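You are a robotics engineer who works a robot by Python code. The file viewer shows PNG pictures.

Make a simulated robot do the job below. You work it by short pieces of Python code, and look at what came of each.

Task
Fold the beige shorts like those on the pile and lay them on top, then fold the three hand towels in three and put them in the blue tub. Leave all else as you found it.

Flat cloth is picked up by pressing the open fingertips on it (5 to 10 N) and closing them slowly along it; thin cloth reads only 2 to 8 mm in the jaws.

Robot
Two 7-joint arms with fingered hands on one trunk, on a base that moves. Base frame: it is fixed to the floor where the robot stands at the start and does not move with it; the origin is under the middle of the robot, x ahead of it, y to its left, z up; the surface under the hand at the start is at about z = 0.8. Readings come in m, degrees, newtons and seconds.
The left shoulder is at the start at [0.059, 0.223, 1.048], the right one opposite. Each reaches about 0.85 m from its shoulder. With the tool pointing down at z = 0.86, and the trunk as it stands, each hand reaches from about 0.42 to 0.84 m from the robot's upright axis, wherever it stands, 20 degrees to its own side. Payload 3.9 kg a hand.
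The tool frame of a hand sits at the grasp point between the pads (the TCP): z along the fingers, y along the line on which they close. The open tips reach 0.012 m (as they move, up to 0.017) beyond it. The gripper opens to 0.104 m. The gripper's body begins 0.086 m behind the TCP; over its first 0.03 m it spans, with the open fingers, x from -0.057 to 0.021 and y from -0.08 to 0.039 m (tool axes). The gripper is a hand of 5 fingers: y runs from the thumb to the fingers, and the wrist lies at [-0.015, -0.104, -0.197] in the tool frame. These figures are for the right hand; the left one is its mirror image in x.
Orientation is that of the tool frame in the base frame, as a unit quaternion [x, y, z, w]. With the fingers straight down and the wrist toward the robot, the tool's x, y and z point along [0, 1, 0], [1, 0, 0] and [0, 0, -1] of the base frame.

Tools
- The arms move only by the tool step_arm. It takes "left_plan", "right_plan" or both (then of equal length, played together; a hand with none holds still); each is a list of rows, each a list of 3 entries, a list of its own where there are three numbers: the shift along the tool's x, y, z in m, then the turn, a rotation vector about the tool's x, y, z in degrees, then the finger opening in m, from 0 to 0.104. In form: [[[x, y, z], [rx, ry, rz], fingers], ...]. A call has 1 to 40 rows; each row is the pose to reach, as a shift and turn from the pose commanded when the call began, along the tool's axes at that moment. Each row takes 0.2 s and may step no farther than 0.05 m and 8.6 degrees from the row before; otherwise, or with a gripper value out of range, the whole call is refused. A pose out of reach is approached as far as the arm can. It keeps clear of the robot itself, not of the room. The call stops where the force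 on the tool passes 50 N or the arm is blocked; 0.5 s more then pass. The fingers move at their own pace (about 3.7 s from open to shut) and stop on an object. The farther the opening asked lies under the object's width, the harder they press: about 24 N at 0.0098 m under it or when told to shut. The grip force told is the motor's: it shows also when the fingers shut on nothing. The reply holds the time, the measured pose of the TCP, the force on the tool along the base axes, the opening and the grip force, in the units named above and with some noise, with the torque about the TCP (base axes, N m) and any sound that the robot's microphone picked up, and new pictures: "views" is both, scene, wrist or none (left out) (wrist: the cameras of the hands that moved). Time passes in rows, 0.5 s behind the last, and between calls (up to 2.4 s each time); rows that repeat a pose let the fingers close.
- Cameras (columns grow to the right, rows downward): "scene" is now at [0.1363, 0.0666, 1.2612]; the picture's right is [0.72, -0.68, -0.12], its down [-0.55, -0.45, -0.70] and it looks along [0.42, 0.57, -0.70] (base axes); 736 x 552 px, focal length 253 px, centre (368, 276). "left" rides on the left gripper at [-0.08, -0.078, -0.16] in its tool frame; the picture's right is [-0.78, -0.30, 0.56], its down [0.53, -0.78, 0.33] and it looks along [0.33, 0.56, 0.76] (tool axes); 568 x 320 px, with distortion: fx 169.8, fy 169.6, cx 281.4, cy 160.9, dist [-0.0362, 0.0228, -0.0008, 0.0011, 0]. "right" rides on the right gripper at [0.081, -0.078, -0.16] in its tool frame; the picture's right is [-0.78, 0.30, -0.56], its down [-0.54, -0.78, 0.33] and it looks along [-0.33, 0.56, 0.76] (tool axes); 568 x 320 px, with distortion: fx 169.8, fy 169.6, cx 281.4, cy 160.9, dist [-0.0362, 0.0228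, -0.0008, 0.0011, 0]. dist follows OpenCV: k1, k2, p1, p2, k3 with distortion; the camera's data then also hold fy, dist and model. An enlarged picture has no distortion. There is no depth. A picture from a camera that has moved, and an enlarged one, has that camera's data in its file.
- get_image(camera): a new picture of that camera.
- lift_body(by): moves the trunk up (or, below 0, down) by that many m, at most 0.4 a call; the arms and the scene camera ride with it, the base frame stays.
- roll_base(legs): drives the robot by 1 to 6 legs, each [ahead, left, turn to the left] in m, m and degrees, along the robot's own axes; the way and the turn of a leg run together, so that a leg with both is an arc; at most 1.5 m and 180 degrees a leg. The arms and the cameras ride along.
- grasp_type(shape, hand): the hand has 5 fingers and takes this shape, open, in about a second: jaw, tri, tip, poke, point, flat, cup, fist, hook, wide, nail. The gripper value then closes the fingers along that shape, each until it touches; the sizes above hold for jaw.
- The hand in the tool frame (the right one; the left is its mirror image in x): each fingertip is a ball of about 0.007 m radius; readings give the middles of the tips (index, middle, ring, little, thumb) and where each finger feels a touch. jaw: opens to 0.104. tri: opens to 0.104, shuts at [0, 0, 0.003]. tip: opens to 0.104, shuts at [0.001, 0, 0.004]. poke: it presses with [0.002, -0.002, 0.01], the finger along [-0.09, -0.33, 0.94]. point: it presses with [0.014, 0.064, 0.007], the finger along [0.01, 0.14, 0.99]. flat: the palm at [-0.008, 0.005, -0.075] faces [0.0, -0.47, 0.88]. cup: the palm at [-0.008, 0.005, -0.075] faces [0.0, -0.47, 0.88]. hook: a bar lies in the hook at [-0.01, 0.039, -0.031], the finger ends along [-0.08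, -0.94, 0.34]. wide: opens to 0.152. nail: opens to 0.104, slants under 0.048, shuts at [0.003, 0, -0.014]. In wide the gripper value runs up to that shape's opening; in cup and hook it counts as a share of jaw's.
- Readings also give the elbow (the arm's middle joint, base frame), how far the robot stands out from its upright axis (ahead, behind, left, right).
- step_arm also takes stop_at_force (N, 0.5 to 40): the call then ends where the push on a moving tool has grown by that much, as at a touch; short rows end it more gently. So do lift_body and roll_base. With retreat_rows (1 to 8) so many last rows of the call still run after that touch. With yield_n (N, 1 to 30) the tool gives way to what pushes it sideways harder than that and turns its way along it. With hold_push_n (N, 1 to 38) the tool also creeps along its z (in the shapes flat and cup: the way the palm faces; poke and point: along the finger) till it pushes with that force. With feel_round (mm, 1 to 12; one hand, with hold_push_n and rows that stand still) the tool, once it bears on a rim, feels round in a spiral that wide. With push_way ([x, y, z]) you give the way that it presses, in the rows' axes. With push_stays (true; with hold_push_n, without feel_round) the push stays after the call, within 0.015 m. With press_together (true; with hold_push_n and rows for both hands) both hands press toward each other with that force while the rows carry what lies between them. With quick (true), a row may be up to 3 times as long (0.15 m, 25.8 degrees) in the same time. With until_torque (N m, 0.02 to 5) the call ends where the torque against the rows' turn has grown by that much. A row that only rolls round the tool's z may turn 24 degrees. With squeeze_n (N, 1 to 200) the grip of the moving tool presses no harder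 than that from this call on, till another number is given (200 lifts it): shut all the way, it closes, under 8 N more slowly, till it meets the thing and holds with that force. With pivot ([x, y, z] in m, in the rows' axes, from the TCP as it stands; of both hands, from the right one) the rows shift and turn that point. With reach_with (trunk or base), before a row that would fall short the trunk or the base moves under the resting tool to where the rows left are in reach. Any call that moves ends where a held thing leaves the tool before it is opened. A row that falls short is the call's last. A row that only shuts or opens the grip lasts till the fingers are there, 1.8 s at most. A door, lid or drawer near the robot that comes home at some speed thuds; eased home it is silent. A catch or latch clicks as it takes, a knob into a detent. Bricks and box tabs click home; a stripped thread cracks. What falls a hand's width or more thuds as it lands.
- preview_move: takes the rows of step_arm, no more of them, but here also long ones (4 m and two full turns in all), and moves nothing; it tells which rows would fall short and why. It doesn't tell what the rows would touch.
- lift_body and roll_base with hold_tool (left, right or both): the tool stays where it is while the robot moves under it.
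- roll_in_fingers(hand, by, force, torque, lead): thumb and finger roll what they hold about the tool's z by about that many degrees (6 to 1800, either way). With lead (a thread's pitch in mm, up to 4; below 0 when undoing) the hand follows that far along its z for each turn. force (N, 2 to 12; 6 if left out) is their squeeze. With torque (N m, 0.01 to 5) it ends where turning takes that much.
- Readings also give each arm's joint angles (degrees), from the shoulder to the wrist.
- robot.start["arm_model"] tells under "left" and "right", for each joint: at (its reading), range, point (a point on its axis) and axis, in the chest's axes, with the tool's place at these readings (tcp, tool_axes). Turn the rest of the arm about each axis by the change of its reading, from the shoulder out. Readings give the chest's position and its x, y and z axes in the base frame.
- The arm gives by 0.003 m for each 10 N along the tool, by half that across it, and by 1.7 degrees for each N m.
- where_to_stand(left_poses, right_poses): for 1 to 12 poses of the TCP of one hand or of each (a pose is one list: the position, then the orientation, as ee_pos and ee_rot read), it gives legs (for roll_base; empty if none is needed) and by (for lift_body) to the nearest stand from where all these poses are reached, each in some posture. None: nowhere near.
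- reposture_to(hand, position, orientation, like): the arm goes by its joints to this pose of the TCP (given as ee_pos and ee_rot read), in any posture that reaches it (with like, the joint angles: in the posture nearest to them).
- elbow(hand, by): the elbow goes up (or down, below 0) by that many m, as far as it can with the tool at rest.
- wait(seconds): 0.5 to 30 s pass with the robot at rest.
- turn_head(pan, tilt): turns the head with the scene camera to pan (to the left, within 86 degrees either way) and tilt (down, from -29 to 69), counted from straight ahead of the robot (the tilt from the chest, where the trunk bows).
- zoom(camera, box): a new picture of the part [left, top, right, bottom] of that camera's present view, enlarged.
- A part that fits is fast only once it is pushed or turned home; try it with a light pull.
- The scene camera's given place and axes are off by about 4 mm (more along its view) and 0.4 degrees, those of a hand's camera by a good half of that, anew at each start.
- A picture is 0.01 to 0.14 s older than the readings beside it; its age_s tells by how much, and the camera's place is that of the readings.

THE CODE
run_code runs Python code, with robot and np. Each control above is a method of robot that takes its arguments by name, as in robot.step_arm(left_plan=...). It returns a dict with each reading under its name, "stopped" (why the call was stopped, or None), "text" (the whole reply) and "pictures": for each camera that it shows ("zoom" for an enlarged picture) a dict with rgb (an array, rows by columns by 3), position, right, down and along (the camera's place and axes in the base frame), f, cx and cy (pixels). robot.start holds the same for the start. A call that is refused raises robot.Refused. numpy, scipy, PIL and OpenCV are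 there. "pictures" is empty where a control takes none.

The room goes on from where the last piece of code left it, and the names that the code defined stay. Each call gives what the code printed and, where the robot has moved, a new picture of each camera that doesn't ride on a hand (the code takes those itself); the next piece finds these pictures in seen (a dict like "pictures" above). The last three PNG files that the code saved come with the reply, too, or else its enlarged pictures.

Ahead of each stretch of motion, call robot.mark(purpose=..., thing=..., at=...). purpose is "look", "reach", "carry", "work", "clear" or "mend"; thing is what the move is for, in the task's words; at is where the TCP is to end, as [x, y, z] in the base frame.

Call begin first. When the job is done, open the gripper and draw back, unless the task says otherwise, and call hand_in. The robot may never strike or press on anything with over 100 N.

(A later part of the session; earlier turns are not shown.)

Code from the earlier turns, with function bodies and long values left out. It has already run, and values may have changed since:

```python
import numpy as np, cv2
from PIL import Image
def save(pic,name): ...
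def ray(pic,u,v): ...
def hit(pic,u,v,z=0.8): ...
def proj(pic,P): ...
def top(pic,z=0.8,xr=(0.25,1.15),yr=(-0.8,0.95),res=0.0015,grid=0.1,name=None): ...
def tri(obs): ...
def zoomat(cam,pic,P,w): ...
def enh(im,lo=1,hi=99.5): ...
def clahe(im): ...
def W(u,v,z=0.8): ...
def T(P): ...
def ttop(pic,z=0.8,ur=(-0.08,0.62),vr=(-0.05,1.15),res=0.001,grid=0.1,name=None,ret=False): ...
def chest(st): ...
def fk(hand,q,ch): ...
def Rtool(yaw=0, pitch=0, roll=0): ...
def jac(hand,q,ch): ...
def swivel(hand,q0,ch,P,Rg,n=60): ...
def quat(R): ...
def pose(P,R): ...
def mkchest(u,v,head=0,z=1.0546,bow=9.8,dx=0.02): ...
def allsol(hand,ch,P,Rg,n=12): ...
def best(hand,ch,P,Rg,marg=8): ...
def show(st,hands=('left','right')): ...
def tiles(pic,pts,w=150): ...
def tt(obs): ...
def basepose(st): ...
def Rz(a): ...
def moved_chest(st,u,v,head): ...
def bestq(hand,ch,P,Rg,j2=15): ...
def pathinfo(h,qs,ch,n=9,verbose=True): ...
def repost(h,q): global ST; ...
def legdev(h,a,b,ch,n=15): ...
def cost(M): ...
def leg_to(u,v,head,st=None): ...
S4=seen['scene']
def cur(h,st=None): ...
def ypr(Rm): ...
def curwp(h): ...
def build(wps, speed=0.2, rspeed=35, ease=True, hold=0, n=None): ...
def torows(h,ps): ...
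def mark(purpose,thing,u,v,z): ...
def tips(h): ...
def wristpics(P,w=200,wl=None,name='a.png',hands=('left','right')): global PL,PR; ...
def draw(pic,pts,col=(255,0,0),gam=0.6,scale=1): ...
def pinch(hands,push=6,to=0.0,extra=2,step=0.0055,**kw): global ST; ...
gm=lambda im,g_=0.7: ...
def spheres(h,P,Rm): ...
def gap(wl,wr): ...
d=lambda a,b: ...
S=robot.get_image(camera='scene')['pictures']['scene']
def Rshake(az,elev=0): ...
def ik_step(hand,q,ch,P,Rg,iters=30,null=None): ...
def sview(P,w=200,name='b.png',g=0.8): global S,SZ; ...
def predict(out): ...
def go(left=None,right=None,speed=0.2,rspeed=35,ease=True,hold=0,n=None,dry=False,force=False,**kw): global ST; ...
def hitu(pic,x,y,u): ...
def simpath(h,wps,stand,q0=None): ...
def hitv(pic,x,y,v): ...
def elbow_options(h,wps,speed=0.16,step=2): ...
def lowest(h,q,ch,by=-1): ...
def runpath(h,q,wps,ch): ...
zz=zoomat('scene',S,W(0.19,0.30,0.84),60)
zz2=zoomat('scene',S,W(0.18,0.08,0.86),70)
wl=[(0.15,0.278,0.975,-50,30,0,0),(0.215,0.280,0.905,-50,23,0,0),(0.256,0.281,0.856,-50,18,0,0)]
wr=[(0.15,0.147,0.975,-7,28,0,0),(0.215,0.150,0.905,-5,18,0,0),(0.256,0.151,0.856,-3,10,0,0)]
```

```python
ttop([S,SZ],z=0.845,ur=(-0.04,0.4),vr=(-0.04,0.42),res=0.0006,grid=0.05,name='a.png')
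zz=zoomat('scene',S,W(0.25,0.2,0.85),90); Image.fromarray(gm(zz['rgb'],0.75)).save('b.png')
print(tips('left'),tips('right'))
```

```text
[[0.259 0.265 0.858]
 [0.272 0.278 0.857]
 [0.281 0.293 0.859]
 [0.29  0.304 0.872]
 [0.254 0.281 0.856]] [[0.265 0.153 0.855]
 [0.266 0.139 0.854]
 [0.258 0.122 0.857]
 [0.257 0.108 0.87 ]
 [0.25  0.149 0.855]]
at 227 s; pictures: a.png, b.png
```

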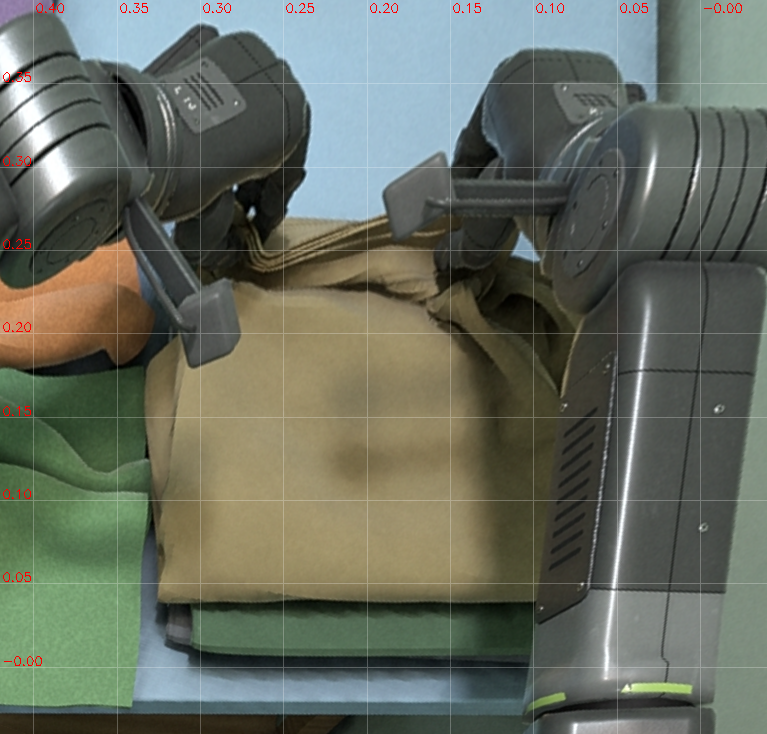

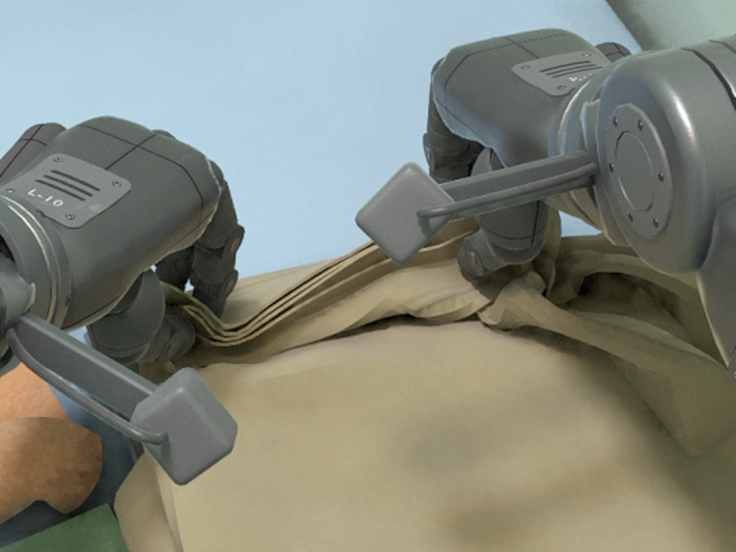

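```python
go(left=[(0.264,0.277,0.872,-50,18,0,0),(0.279,0.271,0.868,-50,18,0,0)],right=[(0.264,0.147,0.872,-3,10,0,0),(0.279,0.141,0.868,-3,10,0,0)],speed=0.04)
wp=wristpics({'left':cur('left')[0],'right':cur('right')[0]},300)
sview((0.17,0.2,0.85),200)
```

```text
pred left 6 rows; q end [ 57.   1. -69.  45.  47. -25.   7.] elbow end [-0.003  0.63   1.089] elb v [0.63  0.654] wrist v [0.404 0.413] err 0.0002
 pred right 6 rows; q end [ 40.  12. -16.  61.  20. -50.  -1.] elbow end [-0.16   0.159  1.025] elb v [0.157 0.159] wrist v [0.133 0.142] err 0.0002
left tcp [0.28  0.272 0.866] F [-0.3, -1.7, 1.1] open 0.0054 grip 23.9 q [56.8, 0.8, -68.5, 45.4, 45.8, -25.5, 7.7] elb [-0.004  0.632  1.088]
right tcp [0.278 0.141 0.866] F [-0.4, 2.1, 0.0] open 0.0033 grip 24.1 q [39.6, 12.7, -17.9, 61.0, 20.7, -49.8, 0.4] elb [-0.163  0.156  1.026]
t 228.1 stopped None base [-0.33   0.484] -11.8 chest [-0.356  0.49   1.261] bow 0.2 travel [-0.375, 0.016] out [0.71, 0.31, 0.29, 0.36]
  > left joints allow a turn about the tool's z of: [0.0, -60.0]
  > right joints allow a turn about the tool's z of: [80.0, -50.0]
at 228 s; pictures: scene, a.png, b.png
```

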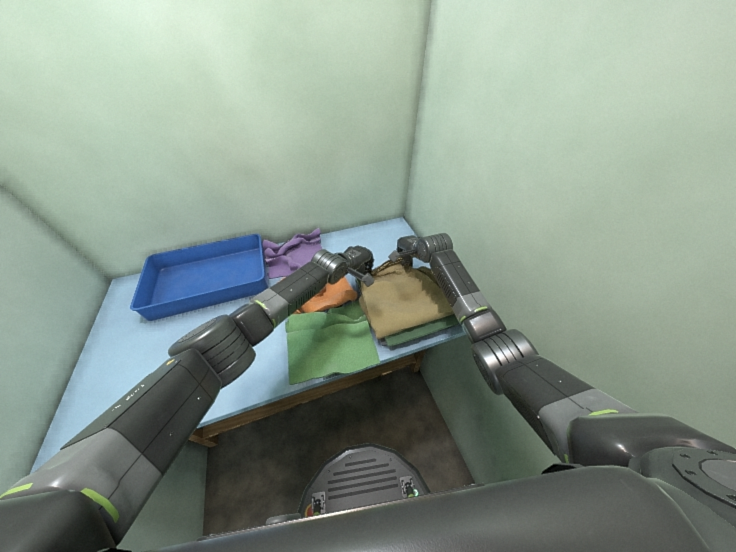

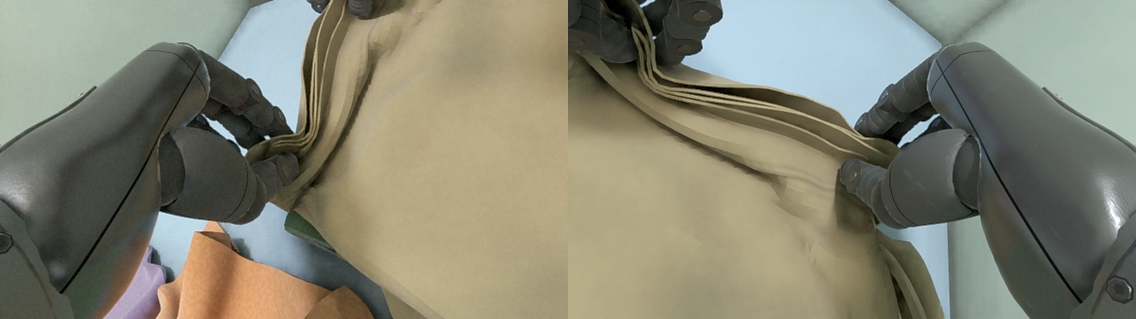

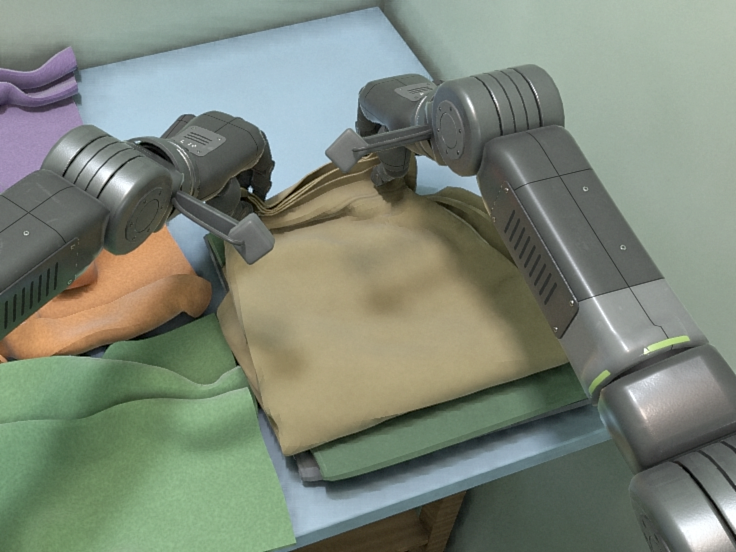

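```python
mark('mend','beige shorts',0.262,0.2,0.87)
up=[(0.215,0.925,22,0),(0.155,1.01,32,0.3),(0.15,1.13,44,0.6),(0.225,1.325,58,1)]
wl=[(u,0.271-0.007*s,z,-52,p,0,0) for u,z,p,s in up]; wr=[(u,0.141-0.007*s,z,-10,p-4*(1-s),0,0) for u,z,p,s in up]
print([gap(a,b) for a,b in zip(wl,wr)])
go(left=wl,right=wr,speed=0.16)
elbow_options('right',[(0.138,0.134,1.215,-10,52,0,0),(0.075,0.134,1.135,-10,46,0,0),(0.075,0.134,1.06,-10,38,0,0)],step=3)
sview((0.22,0.2,0.95),240)
```

```text
[np.float64(0.027), np.float64(0.034), np.float64(0.041), np.float64(0.046)]
 pred left 18 rows; q end [ 68.  10. -45.  95.  24. -42.  32.] elbow end [0.037 0.68  1.155] elb v [0.644 0.712] wrist v [0.405 0.449] err 0.0003
 pred right 18 rows; q end [ 50.  18.  -9. 112.   8. -64.  15.] elbow end [-0.136  0.114  1.075] elb v [0.11  0.152] wrist v [0.138 0.159] err 0.0002
left tcp [0.226 0.265 1.325] F [0.0, -0.2, -1.4] open 0.0048 grip 23.4 q [68.9, 10.2, -45.7, 94.9, 23.7, -42.5, 31.9] elb [0.037 0.682 1.158]
right tcp [0.227 0.135 1.325] F [-0.1, 0.2, -2.2] open 0.0027 grip 23.7 q [50.1, 17.6, -8.7, 111.4, 8.2, -63.7, 15.1] elb [-0.136  0.12   1.076]
t 233.0 stopped None base [-0.33   0.484] -11.8 chest [-0.355  0.49   1.262] bow 0.2 travel [-0.375, 0.016] out [0.64, 0.31, 0.34, 0.38]
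  > left joints allow a turn about the tool's z of: [30.0, -60.0]
  > right joints allow a turn about the tool's z of: [90.0, -220.0]
by 0.019 [ 54. -20.  21. 111.   2. -67. -29.] v0 0.309 path v 0.313..0.352 J2min -21 end [ 12. -21.  26. 135.  17. -72. -36.] err 0.000
by -0.002 [ 51. -10.  13. 111.   4. -67. -17.] v0 0.259 path v 0.262..0.306 J2min -11 end [  8. -11.  20. 135.  17. -69. -25.] err 0.000
by -0.012 [ 49.   0.   5. 111.   6. -66.  -5.] v0 0.205 path v 0.207..0.240 J2min 0 end [  4.   2.  12. 135.  15. -65. -10.] err 0.000
by -0.009 [ 49.  11.  -3. 111.   7. -65.   7.] v0 0.151 path v 0.149..0.172 J2min 11 end [  2.  15.   6. 135.  13. -62.   6.] err 0.000
by 0.006 [ 51.  21. -11. 111.   9. -63.  19.] v0 0.100 path v 0.088..0.105 J2min 21 end [  1.  28.  -1. 135.   9. -59.  22.] err 0.000
by 0.032 [ 54.  30. -20. 111.  10. -61.  31.] v0 0.056 path v 0.029..0.054 J2min 31 end [  3.  42.  -9. 135.   5. -57.  40.] err 0.000
by 0.064 [ 59.  39. -30. 111.  10. -60.  42.] v0 0.021 path v -0.024..0.018 J2min 40 end [  9.  57. -22. 135.  -1. -56.  60.] err 0.000
by 0.099 [ 65.  46. -41. 111.  10. -58.  53.] v0 -0.004 path v -0.052..-0.008 J2min 47 end [ 24.  68. -42. 135.  -5. -57.  76.] err 0.000
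by 0.134 [ 73.  51. -53. 111.  10. -57.  62.] v0 -0.021 path v -0.061..-0.024 J2min 52 end [ 40.  72. -61. 135.  -8. -58.  85.] err 0.000
at 234 s; pictures: scene, b.png
```

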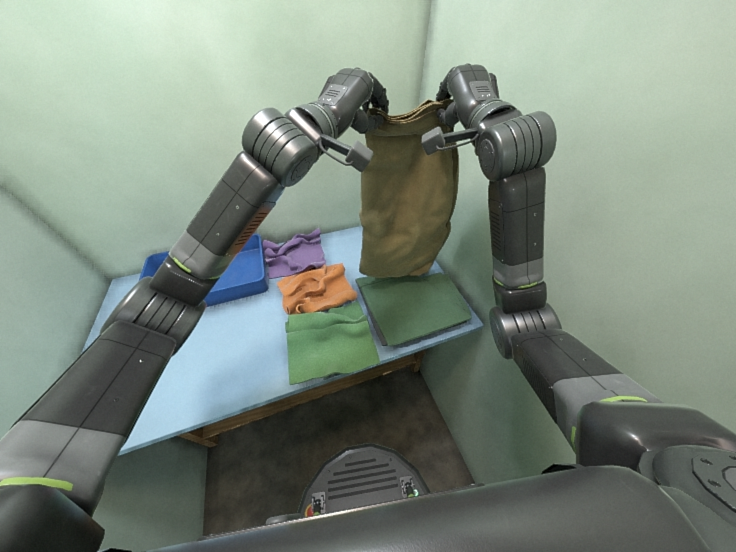

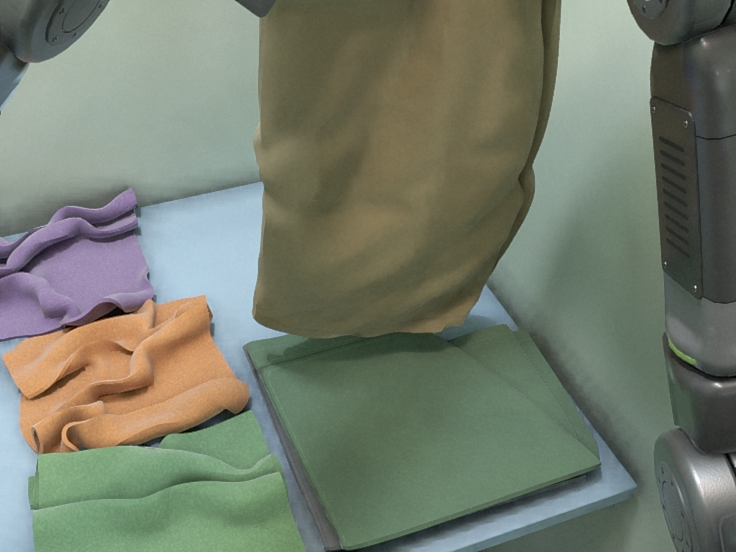

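```python
ST=robot.elbow(hand='right',by=-0.015); show(ST,('right',))
mark('work','beige shorts',0.255,0.2,0.87)
dn=[(0.203,1.295,57),(0.138,1.215,52),(0.076,1.135,46),(0.076,1.065,38)]
go(left=[(u,0.264,z,-52,p,0,0) for u,z,p in dn],right=[(u,0.133,z,-10,p,0,0) for u,z,p in dn],speed=0.11)
dn=[(0.12,0.985,30),(0.19,0.918,23),(0.255,0.873,17)]
go(left=[(u,0.268,z,-52,p,0,0) for u,z,p in dn],right=[(u,0.137,z,-6,p-7,0,0) for u,z,p in dn],speed=0.1)
wp=wristpics({'left':cur('left')[0],'right':cur('right')[0]},300)
sview((0.15,0.19,0.85),200)
ttop([S,SZ],z=0.84,ur=(-0.04,0.4),vr=(-0.04,0.42),res=0.0006,grid=0.05,name='c.png')
```

```text
right tcp [0.227 0.136 1.325] F [-0.1, 0.8, -2.2] open 0.0027 grip 24.0 q [49.4, 9.5, -2.2, 111.4, 7.2, -65.0, 5.5] elb [-0.122  0.16   1.066]
t 235.5 stopped None base [-0.33   0.484] -11.8 chest [-0.355  0.491  1.261] bow 0.2 travel [-0.375, 0.016] out [0.64, 0.31, 0.34, 0.33]
 pred left 16 rows; q end [ 40.  11. -60. 116.   2. -58.  39.] elbow end [-0.053  0.703  1.017] elb v [0.683 0.703] wrist v [0.434 0.45 ] err 0.0003
 pred right 16 rows; q end [  3.  13.   7. 135.  14. -63.   4.] elbow end [-0.342  0.179  0.944] elb v [0.156 0.179] wrist v [0.154 0.159] err 0.0001
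left tcp [0.075 0.262 1.066] F [0.4, -1.7, -0.9] open 0.0048 grip 24.0 q [39.3, 10.6, -59.3, 115.4, 1.5, -57.9, 38.5] elb [-0.055  0.701  1.016]
right tcp [0.076 0.131 1.065] F [-0.5, 1.6, -0.9] open 0.0027 grip 23.3 q [2.9, 17.4, 5.4, 134.6, 13.3, -61.9, 8.4] elb [-0.349  0.16   0.95 ]
t 240.3 stopped None base [-0.33   0.484] -11.8 chest [-0.358  0.49   1.261] bow 0.1 travel [-0.375, 0.016] out [0.5, 0.32, 0.34, 0.39]
  > left joints allow a turn about the tool's z of: [60.0, -40.0]
  > right joints allow a turn about the tool's z of: [30.0, -280.0]
 pred left 15 rows; q end [ 57.   4. -71.  53.  44. -28.  12.] elbow end [-0.002  0.645  1.087] elb v [0.645 0.711] wrist v [0.401 0.432] err 0.0002
 pred right 15 rows; q end [ 34.  10. -11.  70.  14. -55.   1.] elbow end [-0.181  0.169  1.005] elb v [0.144 0.169] wrist v [0.136 0.151] err 0.0002
left tcp [0.256 0.268 0.873] F [-0.5, -1.7, 0.0] open 0.0048 grip 23.7 q [56.5, 3.5, -70.9, 53.2, 43.3, -28.5, 12.9] elb [-0.002  0.647  1.086]
right tcp [0.255 0.137 0.873] F [-0.4, 1.4, -0.2] open 0.0027 grip 23.9 q [34.5, 12.4, -13.9, 70.2, 15.5, -54.5, 3.5] elb [-0.185  0.16   1.008]
t 244.1 stopped None base [-0.33   0.484] -11.8 chest [-0.356  0.49   1.262] bow 0.2 travel [-0.375, 0.016] out [0.69, 0.31, 0.3, 0.35]
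  > left joints allow a turn about the tool's z of: [0.0, -70.0]
  > right joints allow a turn about the tool's z of: [100.0, -70.0]
at 244 s; pictures: scene, a.png, b.png, c.png
```

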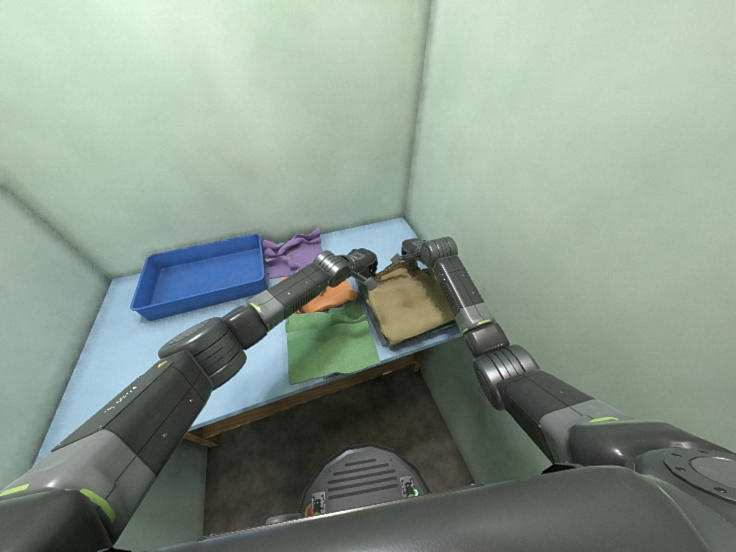

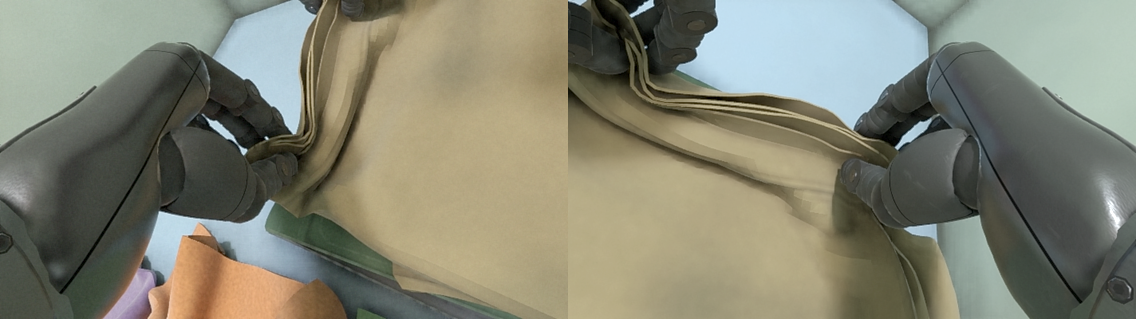

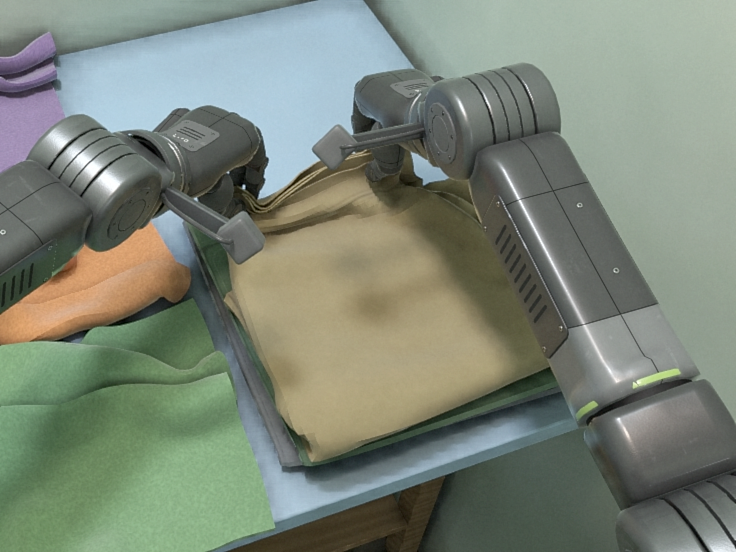

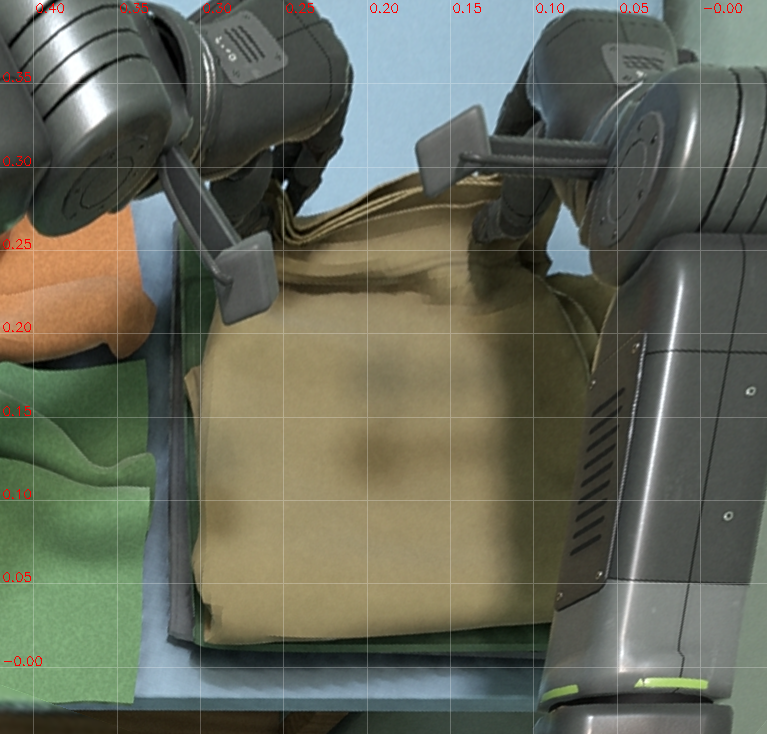

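```python
mark('clear','beige shorts',0.2,0.35,0.98)
go(left=[(0.266,0.268,0.871,-52,17,0,0.022),(0.277,0.268,0.872,-52,17,0,0.048),(0.272,0.275,0.925,-52,20,0,0.052)],right=[(0.266,0.137,0.871,-6,10,0,0.022),(0.277,0.137,0.872,-6,10,0,0.048),(0.275,0.139,0.925,-6,13,0,0.052)],speed=0.1)
wp=wristpics({'left':W(0.26,0.22,0.85),'right':W(0.26,0.18,0.85)},300)
sview((0.15,0.19,0.85),200)
```

```text
pred left 13 rows; q end [ 60.   7. -70.  59.  45. -30.  14.] elbow end [0.012 0.664 1.103] elb v [0.628 0.664] wrist v [0.401 0.415] err 0.0002
 pred right 13 rows; q end [ 38.  12. -14.  72.  15. -58.   4.] elbow end [-0.166  0.157  1.021] elb v [0.157 0.163] wrist v [0.136 0.139] err 0.0001
left tcp [0.271 0.275 0.924] F [-0.1, 0.4, -0.3] open 0.0504 grip 0.0 q [58.9, 7.1, -68.4, 59.9, 43.1, -31.5, 13.9] elb [0.009 0.666 1.098]
right tcp [0.276 0.139 0.924] F [0.2, 0.0, -0.3] open 0.051 grip 0.0 q [38.8, 13.2, -15.3, 72.1, 16.1, -57.4, 5.5] elb [-0.168  0.153  1.024]
t 248.1 stopped None base [-0.33   0.484] -11.8 chest [-0.355  0.49   1.261] bow 0.2 travel [-0.375, 0.016] out [0.72, 0.31, 0.32, 0.36]
  > left joints allow a turn about the tool's z of: [10.0, -80.0]
  > right joints allow a turn about the tool's z of: [100.0, -70.0]
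at 248 s; pictures: scene, a.png, b.png
```

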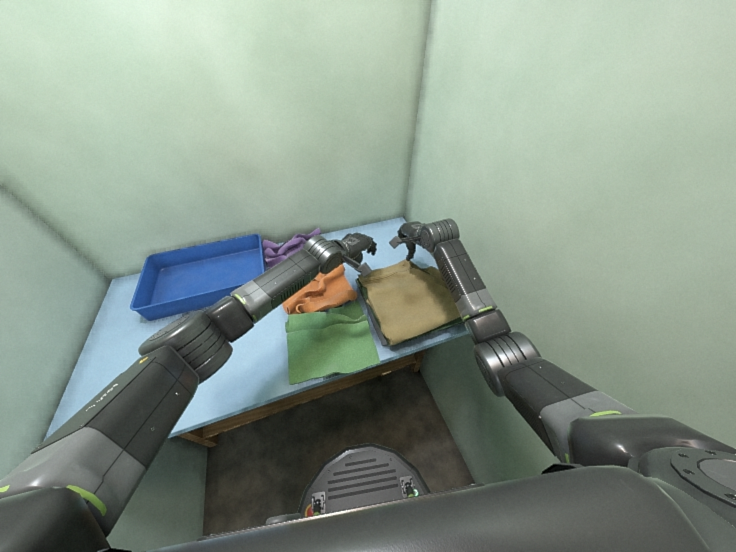

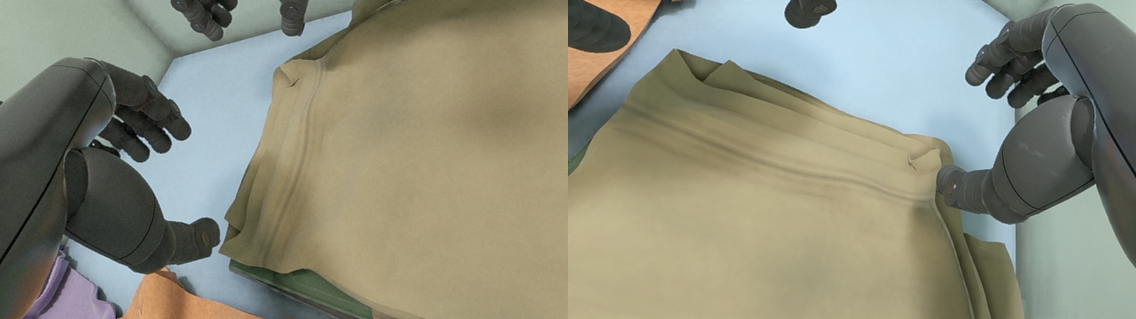

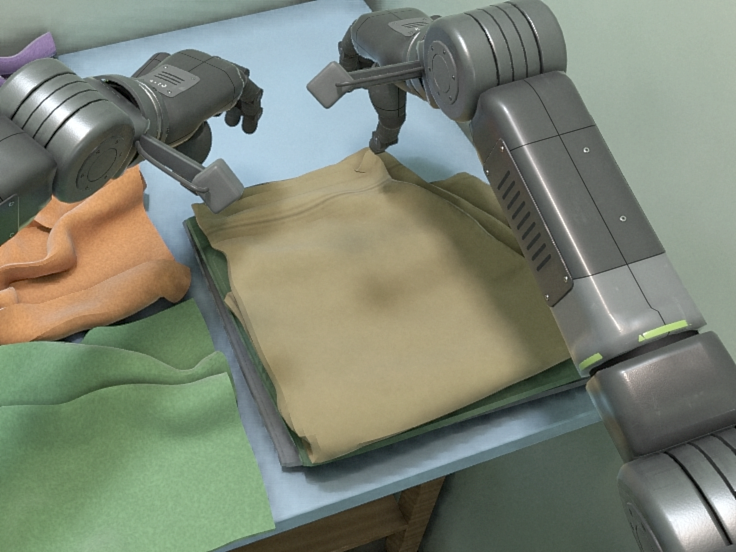

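```python
zg=zoomat('scene',S,W(0.12,0.45,0.8),130); save(zg,'a.png')
zsh=robot.zoom(camera='scene',box=[160,340,460,480])['pictures']['zoom']; Image.fromarray(gm(zsh['rgb'],0.6)).save('b.png')
im=cv2.resize(gm(S4['rgb'],0.6)[340:430,270:530],None,fx=3,fy=3,interpolation=cv2.INTER_CUBIC); Image.fromarray(im).save('c.png')
```

```text
at 248 s; pictures: a.png, b.png, c.png
```

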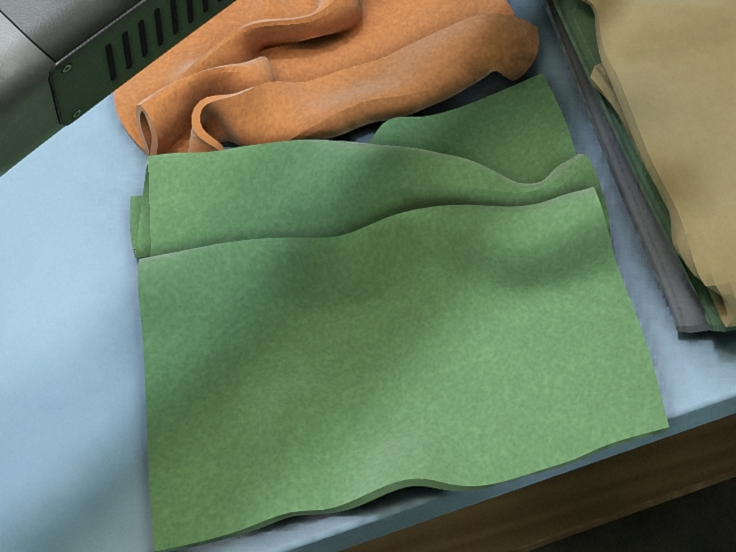

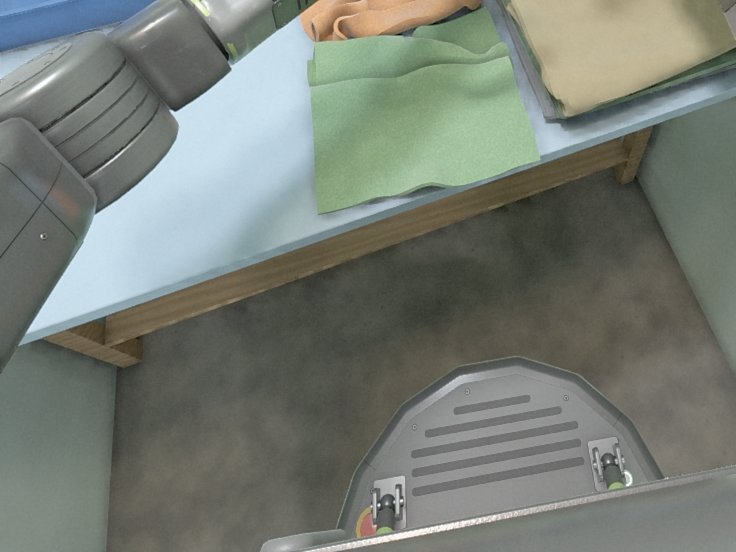

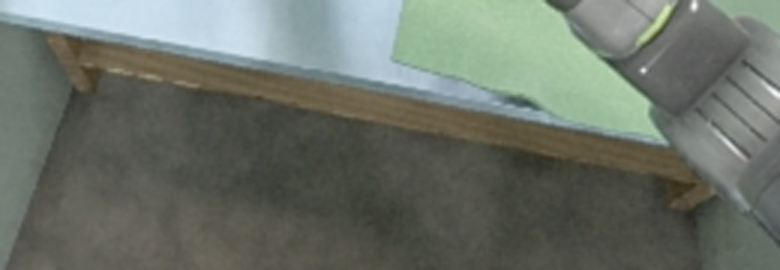

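```python
for uv in [(123,366),(142,362),(622,184),(634,181)]: print('foot',T(hit(zsh,*uv,0)))
print('rail L',hitv(zsh,105,346,1.05),hitv(zsh,105,346,1.03),'rail R',hitv(zsh,630,160,0.05),hitv(zsh,630,160,0.07))
print('base front',[T(hit(zsh,520,356,z)) for z in (0.1,0.2,0.3)])
ttop([S,zg],z=0.804,ur=(-0.04,0.3),vr=(0.28,0.64),res=0.0005,grid=0.05,name='a.png')
print(T(hit(zg,667,427,0.804)),T(hit(zsh,318,212,0.804)))
```

```text
foot [0.184 1.115 0.   ]
foot [0.179 1.08  0.   ]
foot [0.178 0.023 0.   ]
foot [ 0.174 -0.007  0.   ]
rail L [0.161 1.05  0.214] [0.147 1.03  0.256] rail R [0.151 0.05  0.219] [0.131 0.07  0.281]
base front [array([-0.077,  0.375,  0.1  ]), array([-0.09 ,  0.381,  0.2  ]), array([-0.104,  0.387,  0.3  ])]
[-0.008  0.335  0.804] [0.018 0.572 0.804]
at 248 s; pictures: a.png
```

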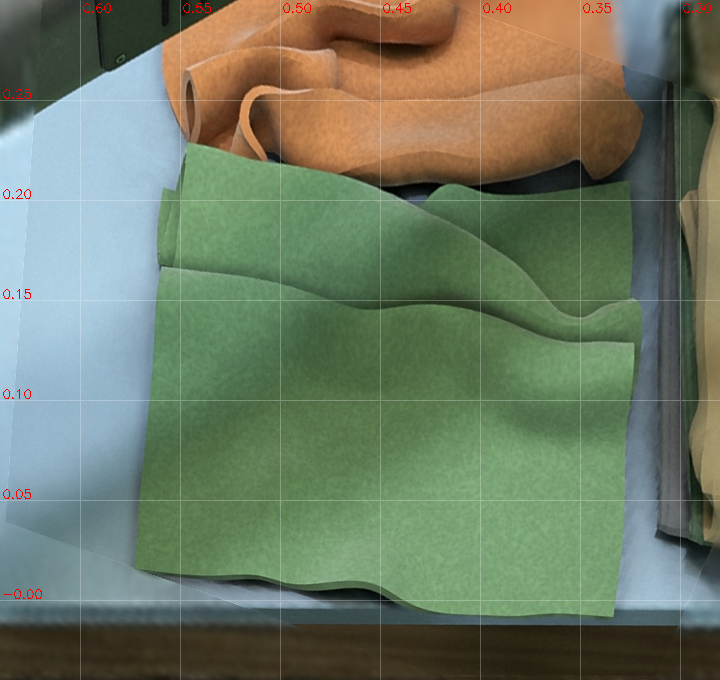

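```python
def byfinger(u,v,zf,yaw,p,w,o=None):
    # TCP waypoint that puts the middle of the finger pads (tool x=0) at u,v,zf
    Rm=Rtool(yaw,p); P=W(u,v,zf)-Rm@np.array([0,w/2+0.008,0.0045]); t=T(P)
    return (t[0],t[1],t[2],yaw,p,0,w if o is None else o)
def bythumb(u,v,zf,yaw,p,w,o=None):
    Rm=Rtool(yaw,p); P=W(u,v,zf)-Rm@np.array([0,-(w/2+0.008),0.004]); t=T(P)
    return (t[0],t[1],t[2],yaw,p,0,w if o is None else o)
mark('reach','green hand towel',0.0,0.45,0.81)
l1=byfinger(0.046,0.541,0.828,-12,32,0.058); r1=byfinger(0.024,0.362,0.828,6,32,0.058)
wl=[(0.17,0.42,0.955,-38,26,0,0.056),(0.05,0.53,0.885,-18,32,0,0.058),l1]
wr=[(0.18,0.22,0.955,-2,20,0,0.056),(0.04,0.335,0.895,4,30,0,0.058),r1]
print([gap(a,b) for a,b in zip(wl,wr)],l1,r1)
go(left=wl,right=wr,speed=0.18,dry=True)
```

```text
[np.float64(0.08), np.float64(0.027), np.float64(0.01)] (np.float64(0.012975373553180082), np.float64(0.548019601047973), np.float64(0.8122092036560753), -12, 32, 0, 0.058) (np.float64(-0.009577462198017072), np.float64(0.3584708665135153), np.float64(0.8122092036560753), 6, 32, 0, 0.058)
 pred left 15 rows; q end [-14.  33. -50. 117. -60. -55.  85.] elbow end [-0.292  0.875  0.986] elb v [0.686 0.885] wrist v [0.429 0.605] err 0.0003
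 pred right 15 rows; q end [-26.   7. -24. 114. -24. -19.  21.] elbow end [-0.493  0.255  0.96 ] elb v [0.151 0.255] wrist v [0.145 0.323] err 0.0003
dry True True
at 248 s; pictures: scene
```

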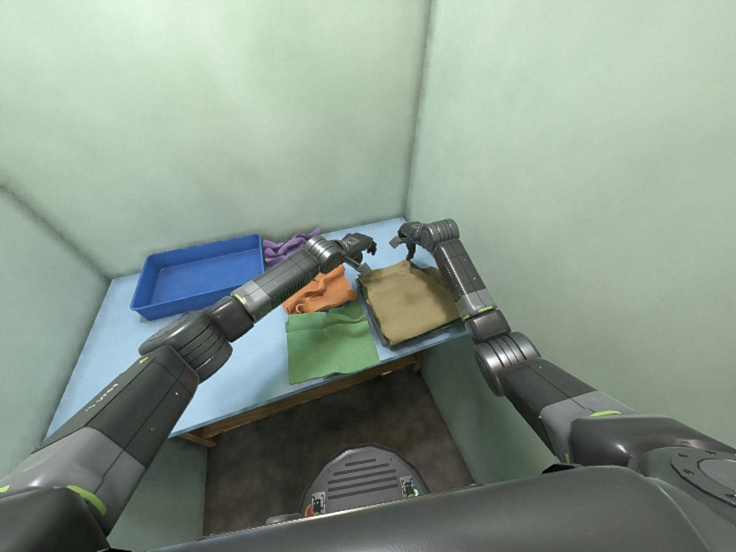

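```python
ST=robot.roll_base(legs=[leg_to(-0.325,0.565,0)]); show(ST)
ST=robot.turn_head(pan=0,tilt=52)
print(np.round(curwp('left'),3),np.round(curwp('right'),3))
l1=byfinger(0.046,0.538,0.828,-24,32,0.058); r1=byfinger(0.024,0.368,0.828,12,32,0.058)
wl=[(0.09,0.53,0.90,-30,28,0,0.058),l1]
wr=[(0.08,0.355,0.91,10,26,0,0.058),r1]
print([gap(a,b) for a,b in zip(wl,wr)],l1,r1)
go(left=wl,right=wr,speed=0.18,dry=True)
zsh=zoomat('scene',ST['pictures']['scene'],W(0.15,0.16,0.84),190); save(zsh,'a.png')
```

```text
left tcp [0.305 0.481 0.924] F [0.0, 0.0, -0.5] open 0.0504 grip 0.0 q [59.0, 7.2, -68.5, 59.9, 43.5, -31.5, 13.7] elb [-0.03   0.811  1.099]
right tcp [0.338 0.349 0.924] F [0.6, -0.1, -0.4] open 0.051 grip 0.2 q [38.8, 13.1, -15.3, 72.1, 16.1, -57.4, 5.5] elb [-0.099  0.273  1.024]
t 250.0 stopped None base [-0.324  0.564] 0.2 chest [-0.351  0.565  1.261] bow 0.2 travel [-0.375, 0.016] out [0.72, 0.31, 0.32, 0.36]
[  0.305   0.481   0.924 -40.394  19.914   0.23    0.052] [ 0.338  0.349  0.924  5.67  12.913 -0.02   0.052]
[np.float64(0.057), np.float64(0.066)] (np.float64(0.015156497998663152), np.float64(0.5517324118463666), np.float64(0.8122092036560753), -24, 32, 0, 0.058) (np.float64(-0.009024626446819823), np.float64(0.36098039895202716), np.float64(0.8122092036560753), 12, 32, 0, 0.058)
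 pred left 13 rows; q end [ -3.  23. -56. 109. -48. -38.  65.] elbow end [-0.317  0.898  0.954] elb v [0.824 0.907] wrist v [0.602 0.644] err 0.0003
 pred right 13 rows; q end [-36.  18.  -6. 118.   2. -11.  10.] elbow end [-0.481  0.239  0.998] elb v [0.217 0.265] wrist v [0.306 0.319] err 0.0002
dry True True
at 251 s; pictures: scene, a.png
```

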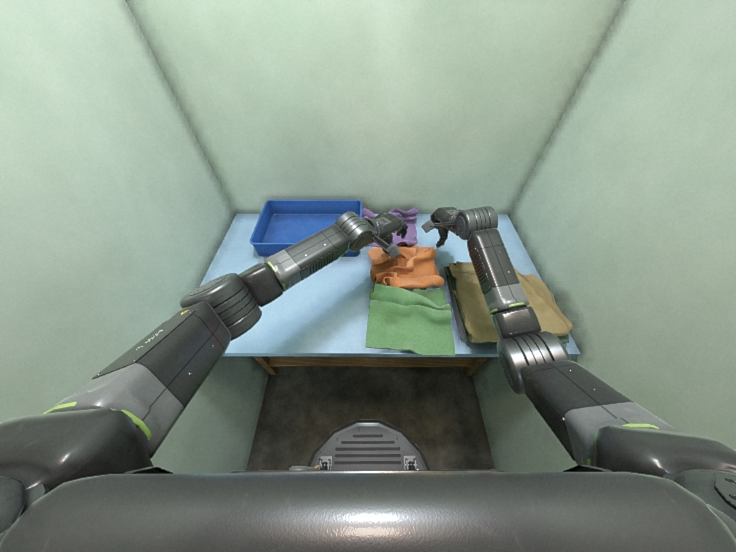

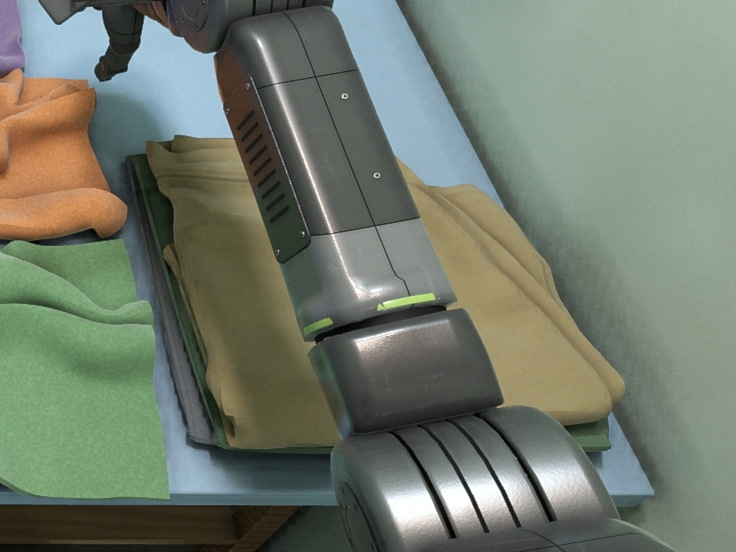

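```python
PL5=robot.get_image(camera='left')['pictures']['left']; PR5=robot.get_image(camera='right')['pictures']['right']
Image.fromarray(np.hstack([PL5['rgb'],PR5['rgb']])).resize((1704,480)).save('c.png')
r1=byfinger(0.024,0.368,0.828,12,29,0.058)
go(left=wl,right=[wr[0],r1],speed=0.18)
go(left=[byfinger(0.046,0.538,0.806,-24,32,0.058)],right=[byfinger(0.024,0.368,0.806,12,29,0.058)],speed=0.025,ease=False,stop_at_force=2.5)
print(tips('left'),tips('right'),sep='\n')
wp=wristpics({'left':cur('left')[0],'right':cur('right')[0]},220)
```

```text
pred left 13 rows; q end [ -3.  23. -56. 109. -48. -38.  65.] elbow end [-0.318  0.898  0.954] elb v [0.824 0.907] wrist v [0.602 0.644] err 0.0003
 pred right 13 rows; q end [-36.  19.  -6. 120.   2. -16.  10.] elbow end [-0.477  0.235  0.997] elb v [0.218 0.265] wrist v [0.307 0.319] err 0.0003
left tcp [0.015 0.552 0.812] F [-0.4, 0.4, -0.1] open 0.0579 grip 0.0 q [-2.7, 22.5, -55.7, 108.7, -47.1, -38.0, 64.0] elb [-0.318  0.899  0.952]
right tcp [-0.01   0.361  0.814] F [0.3, 0.1, -0.4] open 0.0576 grip 0.0 q [-35.2, 19.0, -6.0, 120.1, 2.9, -16.6, 9.5] elb [-0.478  0.238  0.997]
t 254.8 stopped None base [-0.324  0.564] 0.2 chest [-0.356  0.565  1.261] bow -0.0 travel [-0.375, 0.016] out [0.39, 0.32, 0.4, 0.39]
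  > left joints allow a turn about the tool's z of: [120.0, -20.0]
  > right joints allow a turn about the tool's z of: [20.0, -60.0]
 pred left 5 rows; q end [ -4.  21. -55. 104. -51. -35.  68.] elbow end [-0.325  0.89   0.951] elb v [0.89  0.896] wrist v [0.644 0.645] err 0.0001
 pred right 5 rows; q end [-34.  18.  -7. 115.   3. -13.   9.] elbow end [-0.475  0.24   0.991] elb v [0.238 0.24 ] wrist v [0.307 0.308] err 0.0001
left tcp [0.015 0.551 0.794] F [-0.3, 0.7, 1.6] open 0.0588 grip 0.1 q [-4.0, 20.9, -54.4, 104.8, -51.2, -34.9, 67.2] elb [-0.325  0.89   0.95 ]
right tcp [-0.01   0.361  0.796] F [0.1, -0.1, 0.7] open 0.0582 grip 0.0 q [-34.3, 19.3, -6.8, 116.1, 3.3, -13.0, 9.5] elb [-0.473  0.237  0.994]
t 256.6 stopped stopped in row 5 (left hand): the force on the tool changed by as much as was asked; the commanded pose now lies on the row's line, as far along as the tool got base [-0.324  0.564] 0.2 chest [-0.356  0.565  1.261] bow -0.0 travel [-0.375, 0.016] out [0.39, 0.32, 0.4, 0.39]
  > left joints allow a turn about the tool's z of: [120.0, -20.0]
  > right joints allow a turn about the tool's z of: [20.0, -60.0]
  > stopped in row 5 (left hand): the force on the tool changed by as much as was asked; the commanded pose now lies on the row's line, as far along as the tool got
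[[ 0.042  0.533  0.81 ]
 [ 0.05   0.548  0.81 ]
 [ 0.054  0.564  0.813]
 [ 0.057  0.579  0.824]
 [-0.012  0.563  0.772]]
[[ 0.022  0.375  0.81 ]
 [ 0.025  0.358  0.81 ]
 [ 0.027  0.34   0.813]
 [ 0.027  0.326  0.826]
 [-0.04   0.355  0.775]]
at 257 s; pictures: scene, c.png, a.png
```

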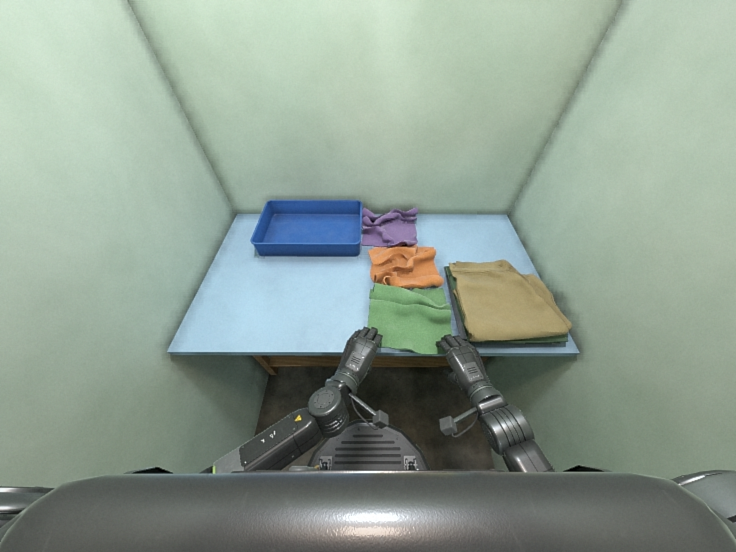

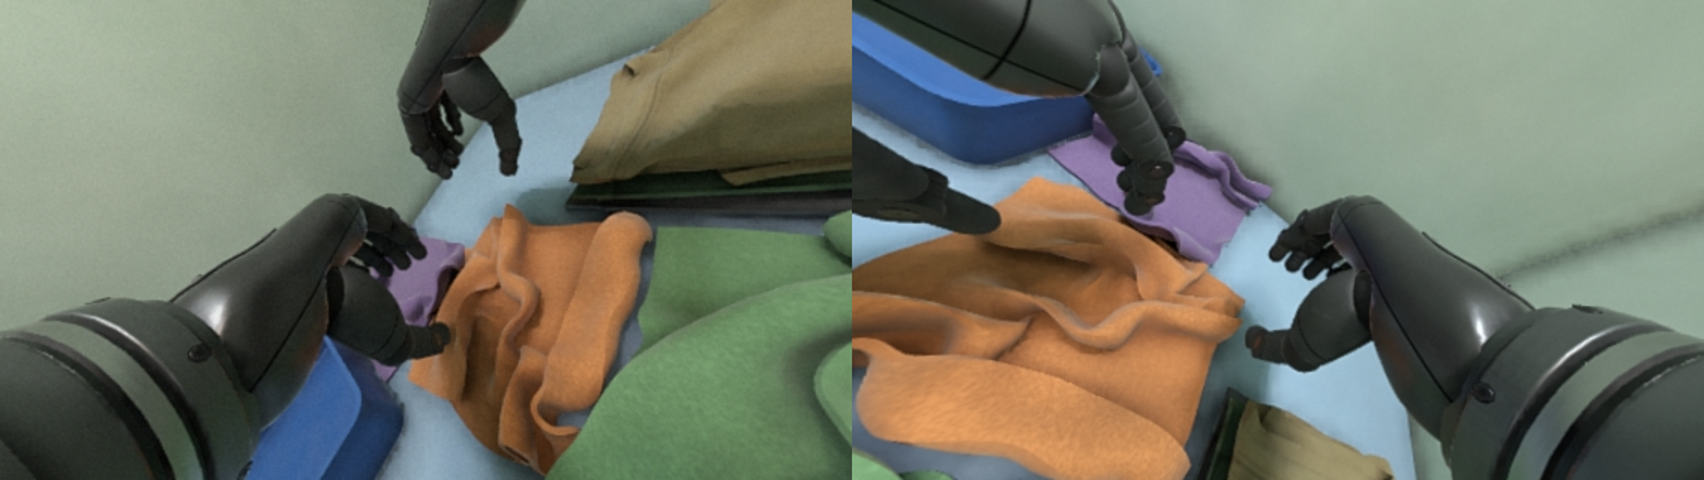

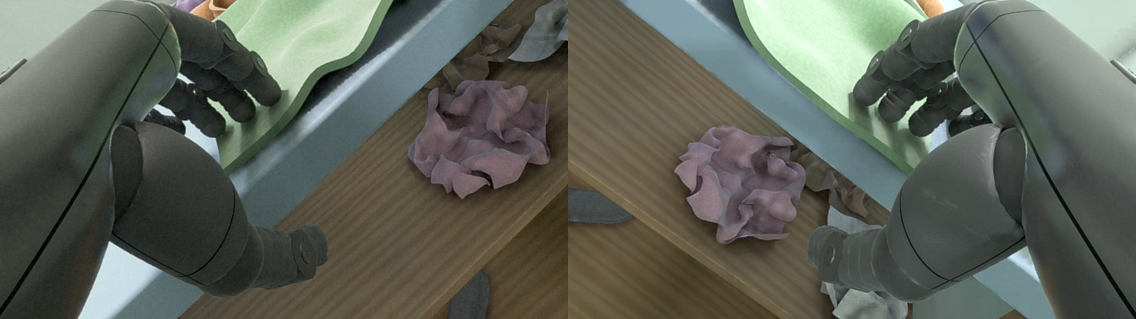

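```python
wl=[byfinger(0.024,0.543,0.8088,-24,32,0.031),byfinger(0.004,0.548,0.8090,-24,32,0.005,0.0)]
wr=[byfinger(0.016,0.366,0.8088,12,29,0.031),byfinger(0.003,0.363,0.8090,12,29,0.005,0.0)]
go(left=wl,right=wr,ease=False,hold=3)
print(tips('left'),tips('right'),sep='\n')
wp=wristpics({'left':cur('left')[0],'right':cur('right')[0]},180)
```

```text
pred left 14 rows; q end [ -6.  23. -55. 110. -51. -37.  66.] elbow end [-0.34   0.898  0.954] elb v [0.89  0.898] wrist v [0.644 0.645] err 0.0
 pred right 14 rows; q end [-34.  19.  -6. 119.   3. -16.   9.] elbow end [-0.476  0.236  0.993] elb v [0.236 0.238] wrist v [0.306 0.308] err 0.0
left tcp [-0.007  0.553  0.808] F [0.3, -0.6, 2.6] open 0.0054 grip 24.0 q [-6.3, 22.4, -55.4, 110.0, -49.7, -38.1, 64.1] elb [-0.337  0.898  0.953]
right tcp [-0.009  0.361  0.809] F [-1.3, 0.9, 4.1] open 0.0 grip 23.8 q [-34.6, 18.9, -6.3, 118.9, 3.0, -16.2, 9.4] elb [-0.474  0.239  0.995]
t 260.0 stopped None base [-0.324  0.564] 0.2 chest [-0.357  0.566  1.261] bow -0.1 travel [-0.375, 0.016] out [0.35, 0.32, 0.4, 0.39]
  > left joints allow a turn about the tool's z of: [120.0, -20.0]
  > right joints allow a turn about the tool's z of: [20.0, -60.0]
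[[-0.001  0.542  0.81 ]
 [ 0.006  0.559  0.81 ]
 [ 0.009  0.575  0.811]
 [ 0.01   0.593  0.823]
 [-0.011  0.553  0.806]]
[[-0.004  0.369  0.808]
 [ 0.001  0.351  0.809]
 [-0.004  0.335  0.809]
 [-0.005  0.318  0.821]
 [-0.013  0.361  0.802]]
at 261 s; pictures: scene, a.png
```

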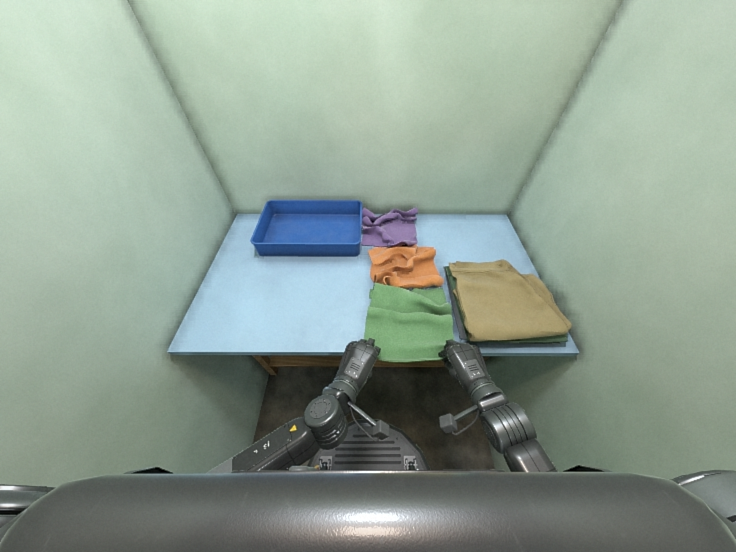

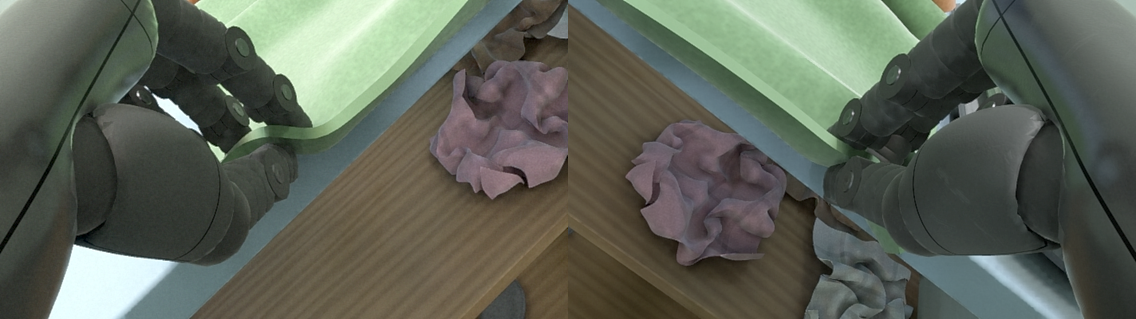

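```python
mark('carry','green hand towel',0.29,0.70,1.2)
go(left=[(0.005,0.553,0.855,-24,32,0,0)],right=[(0.003,0.361,0.855,12,29,0,0)],speed=0.08)
wp=wristpics({'left':cur('right')[0],'right':cur('right')[0]},110,90)
```

```text
pred left 5 rows; q end [ -2.  24. -56. 118. -41. -44.  57.] elbow end [-0.32   0.906  0.956] elb v [0.899 0.906] wrist v [0.645 0.645] err 0.0001
 pred right 5 rows; q end [-33.  21.  -5. 127.   5. -25.  10.] elbow end [-0.469  0.227  0.992] elb v [0.227 0.237] wrist v [0.307 0.308] err 0.0002
left tcp [0.005 0.552 0.854] F [0.3, -1.8, -0.6] open 0.0 grip 24.0 q [-2.2, 24.0, -56.8, 117.8, -40.3, -45.1, 56.6] elb [-0.315  0.907  0.955]
right tcp [0.003 0.361 0.853] F [-0.2, 2.0, -0.3] open 0.0 grip 24.3 q [-33.3, 20.6, -5.2, 126.7, 4.5, -25.1, 10.4] elb [-0.466  0.229  0.994]
t 262.1 stopped None base [-0.324  0.564] 0.2 chest [-0.356  0.565  1.261] bow -0.0 travel [-0.375, 0.016] out [0.36, 0.32, 0.41, 0.4]
  > left joints allow a turn about the tool's z of: [120.0, -20.0]
  > right joints allow a turn about the tool's z of: [20.0, -50.0]
at 262 s; pictures: scene, a.png
```

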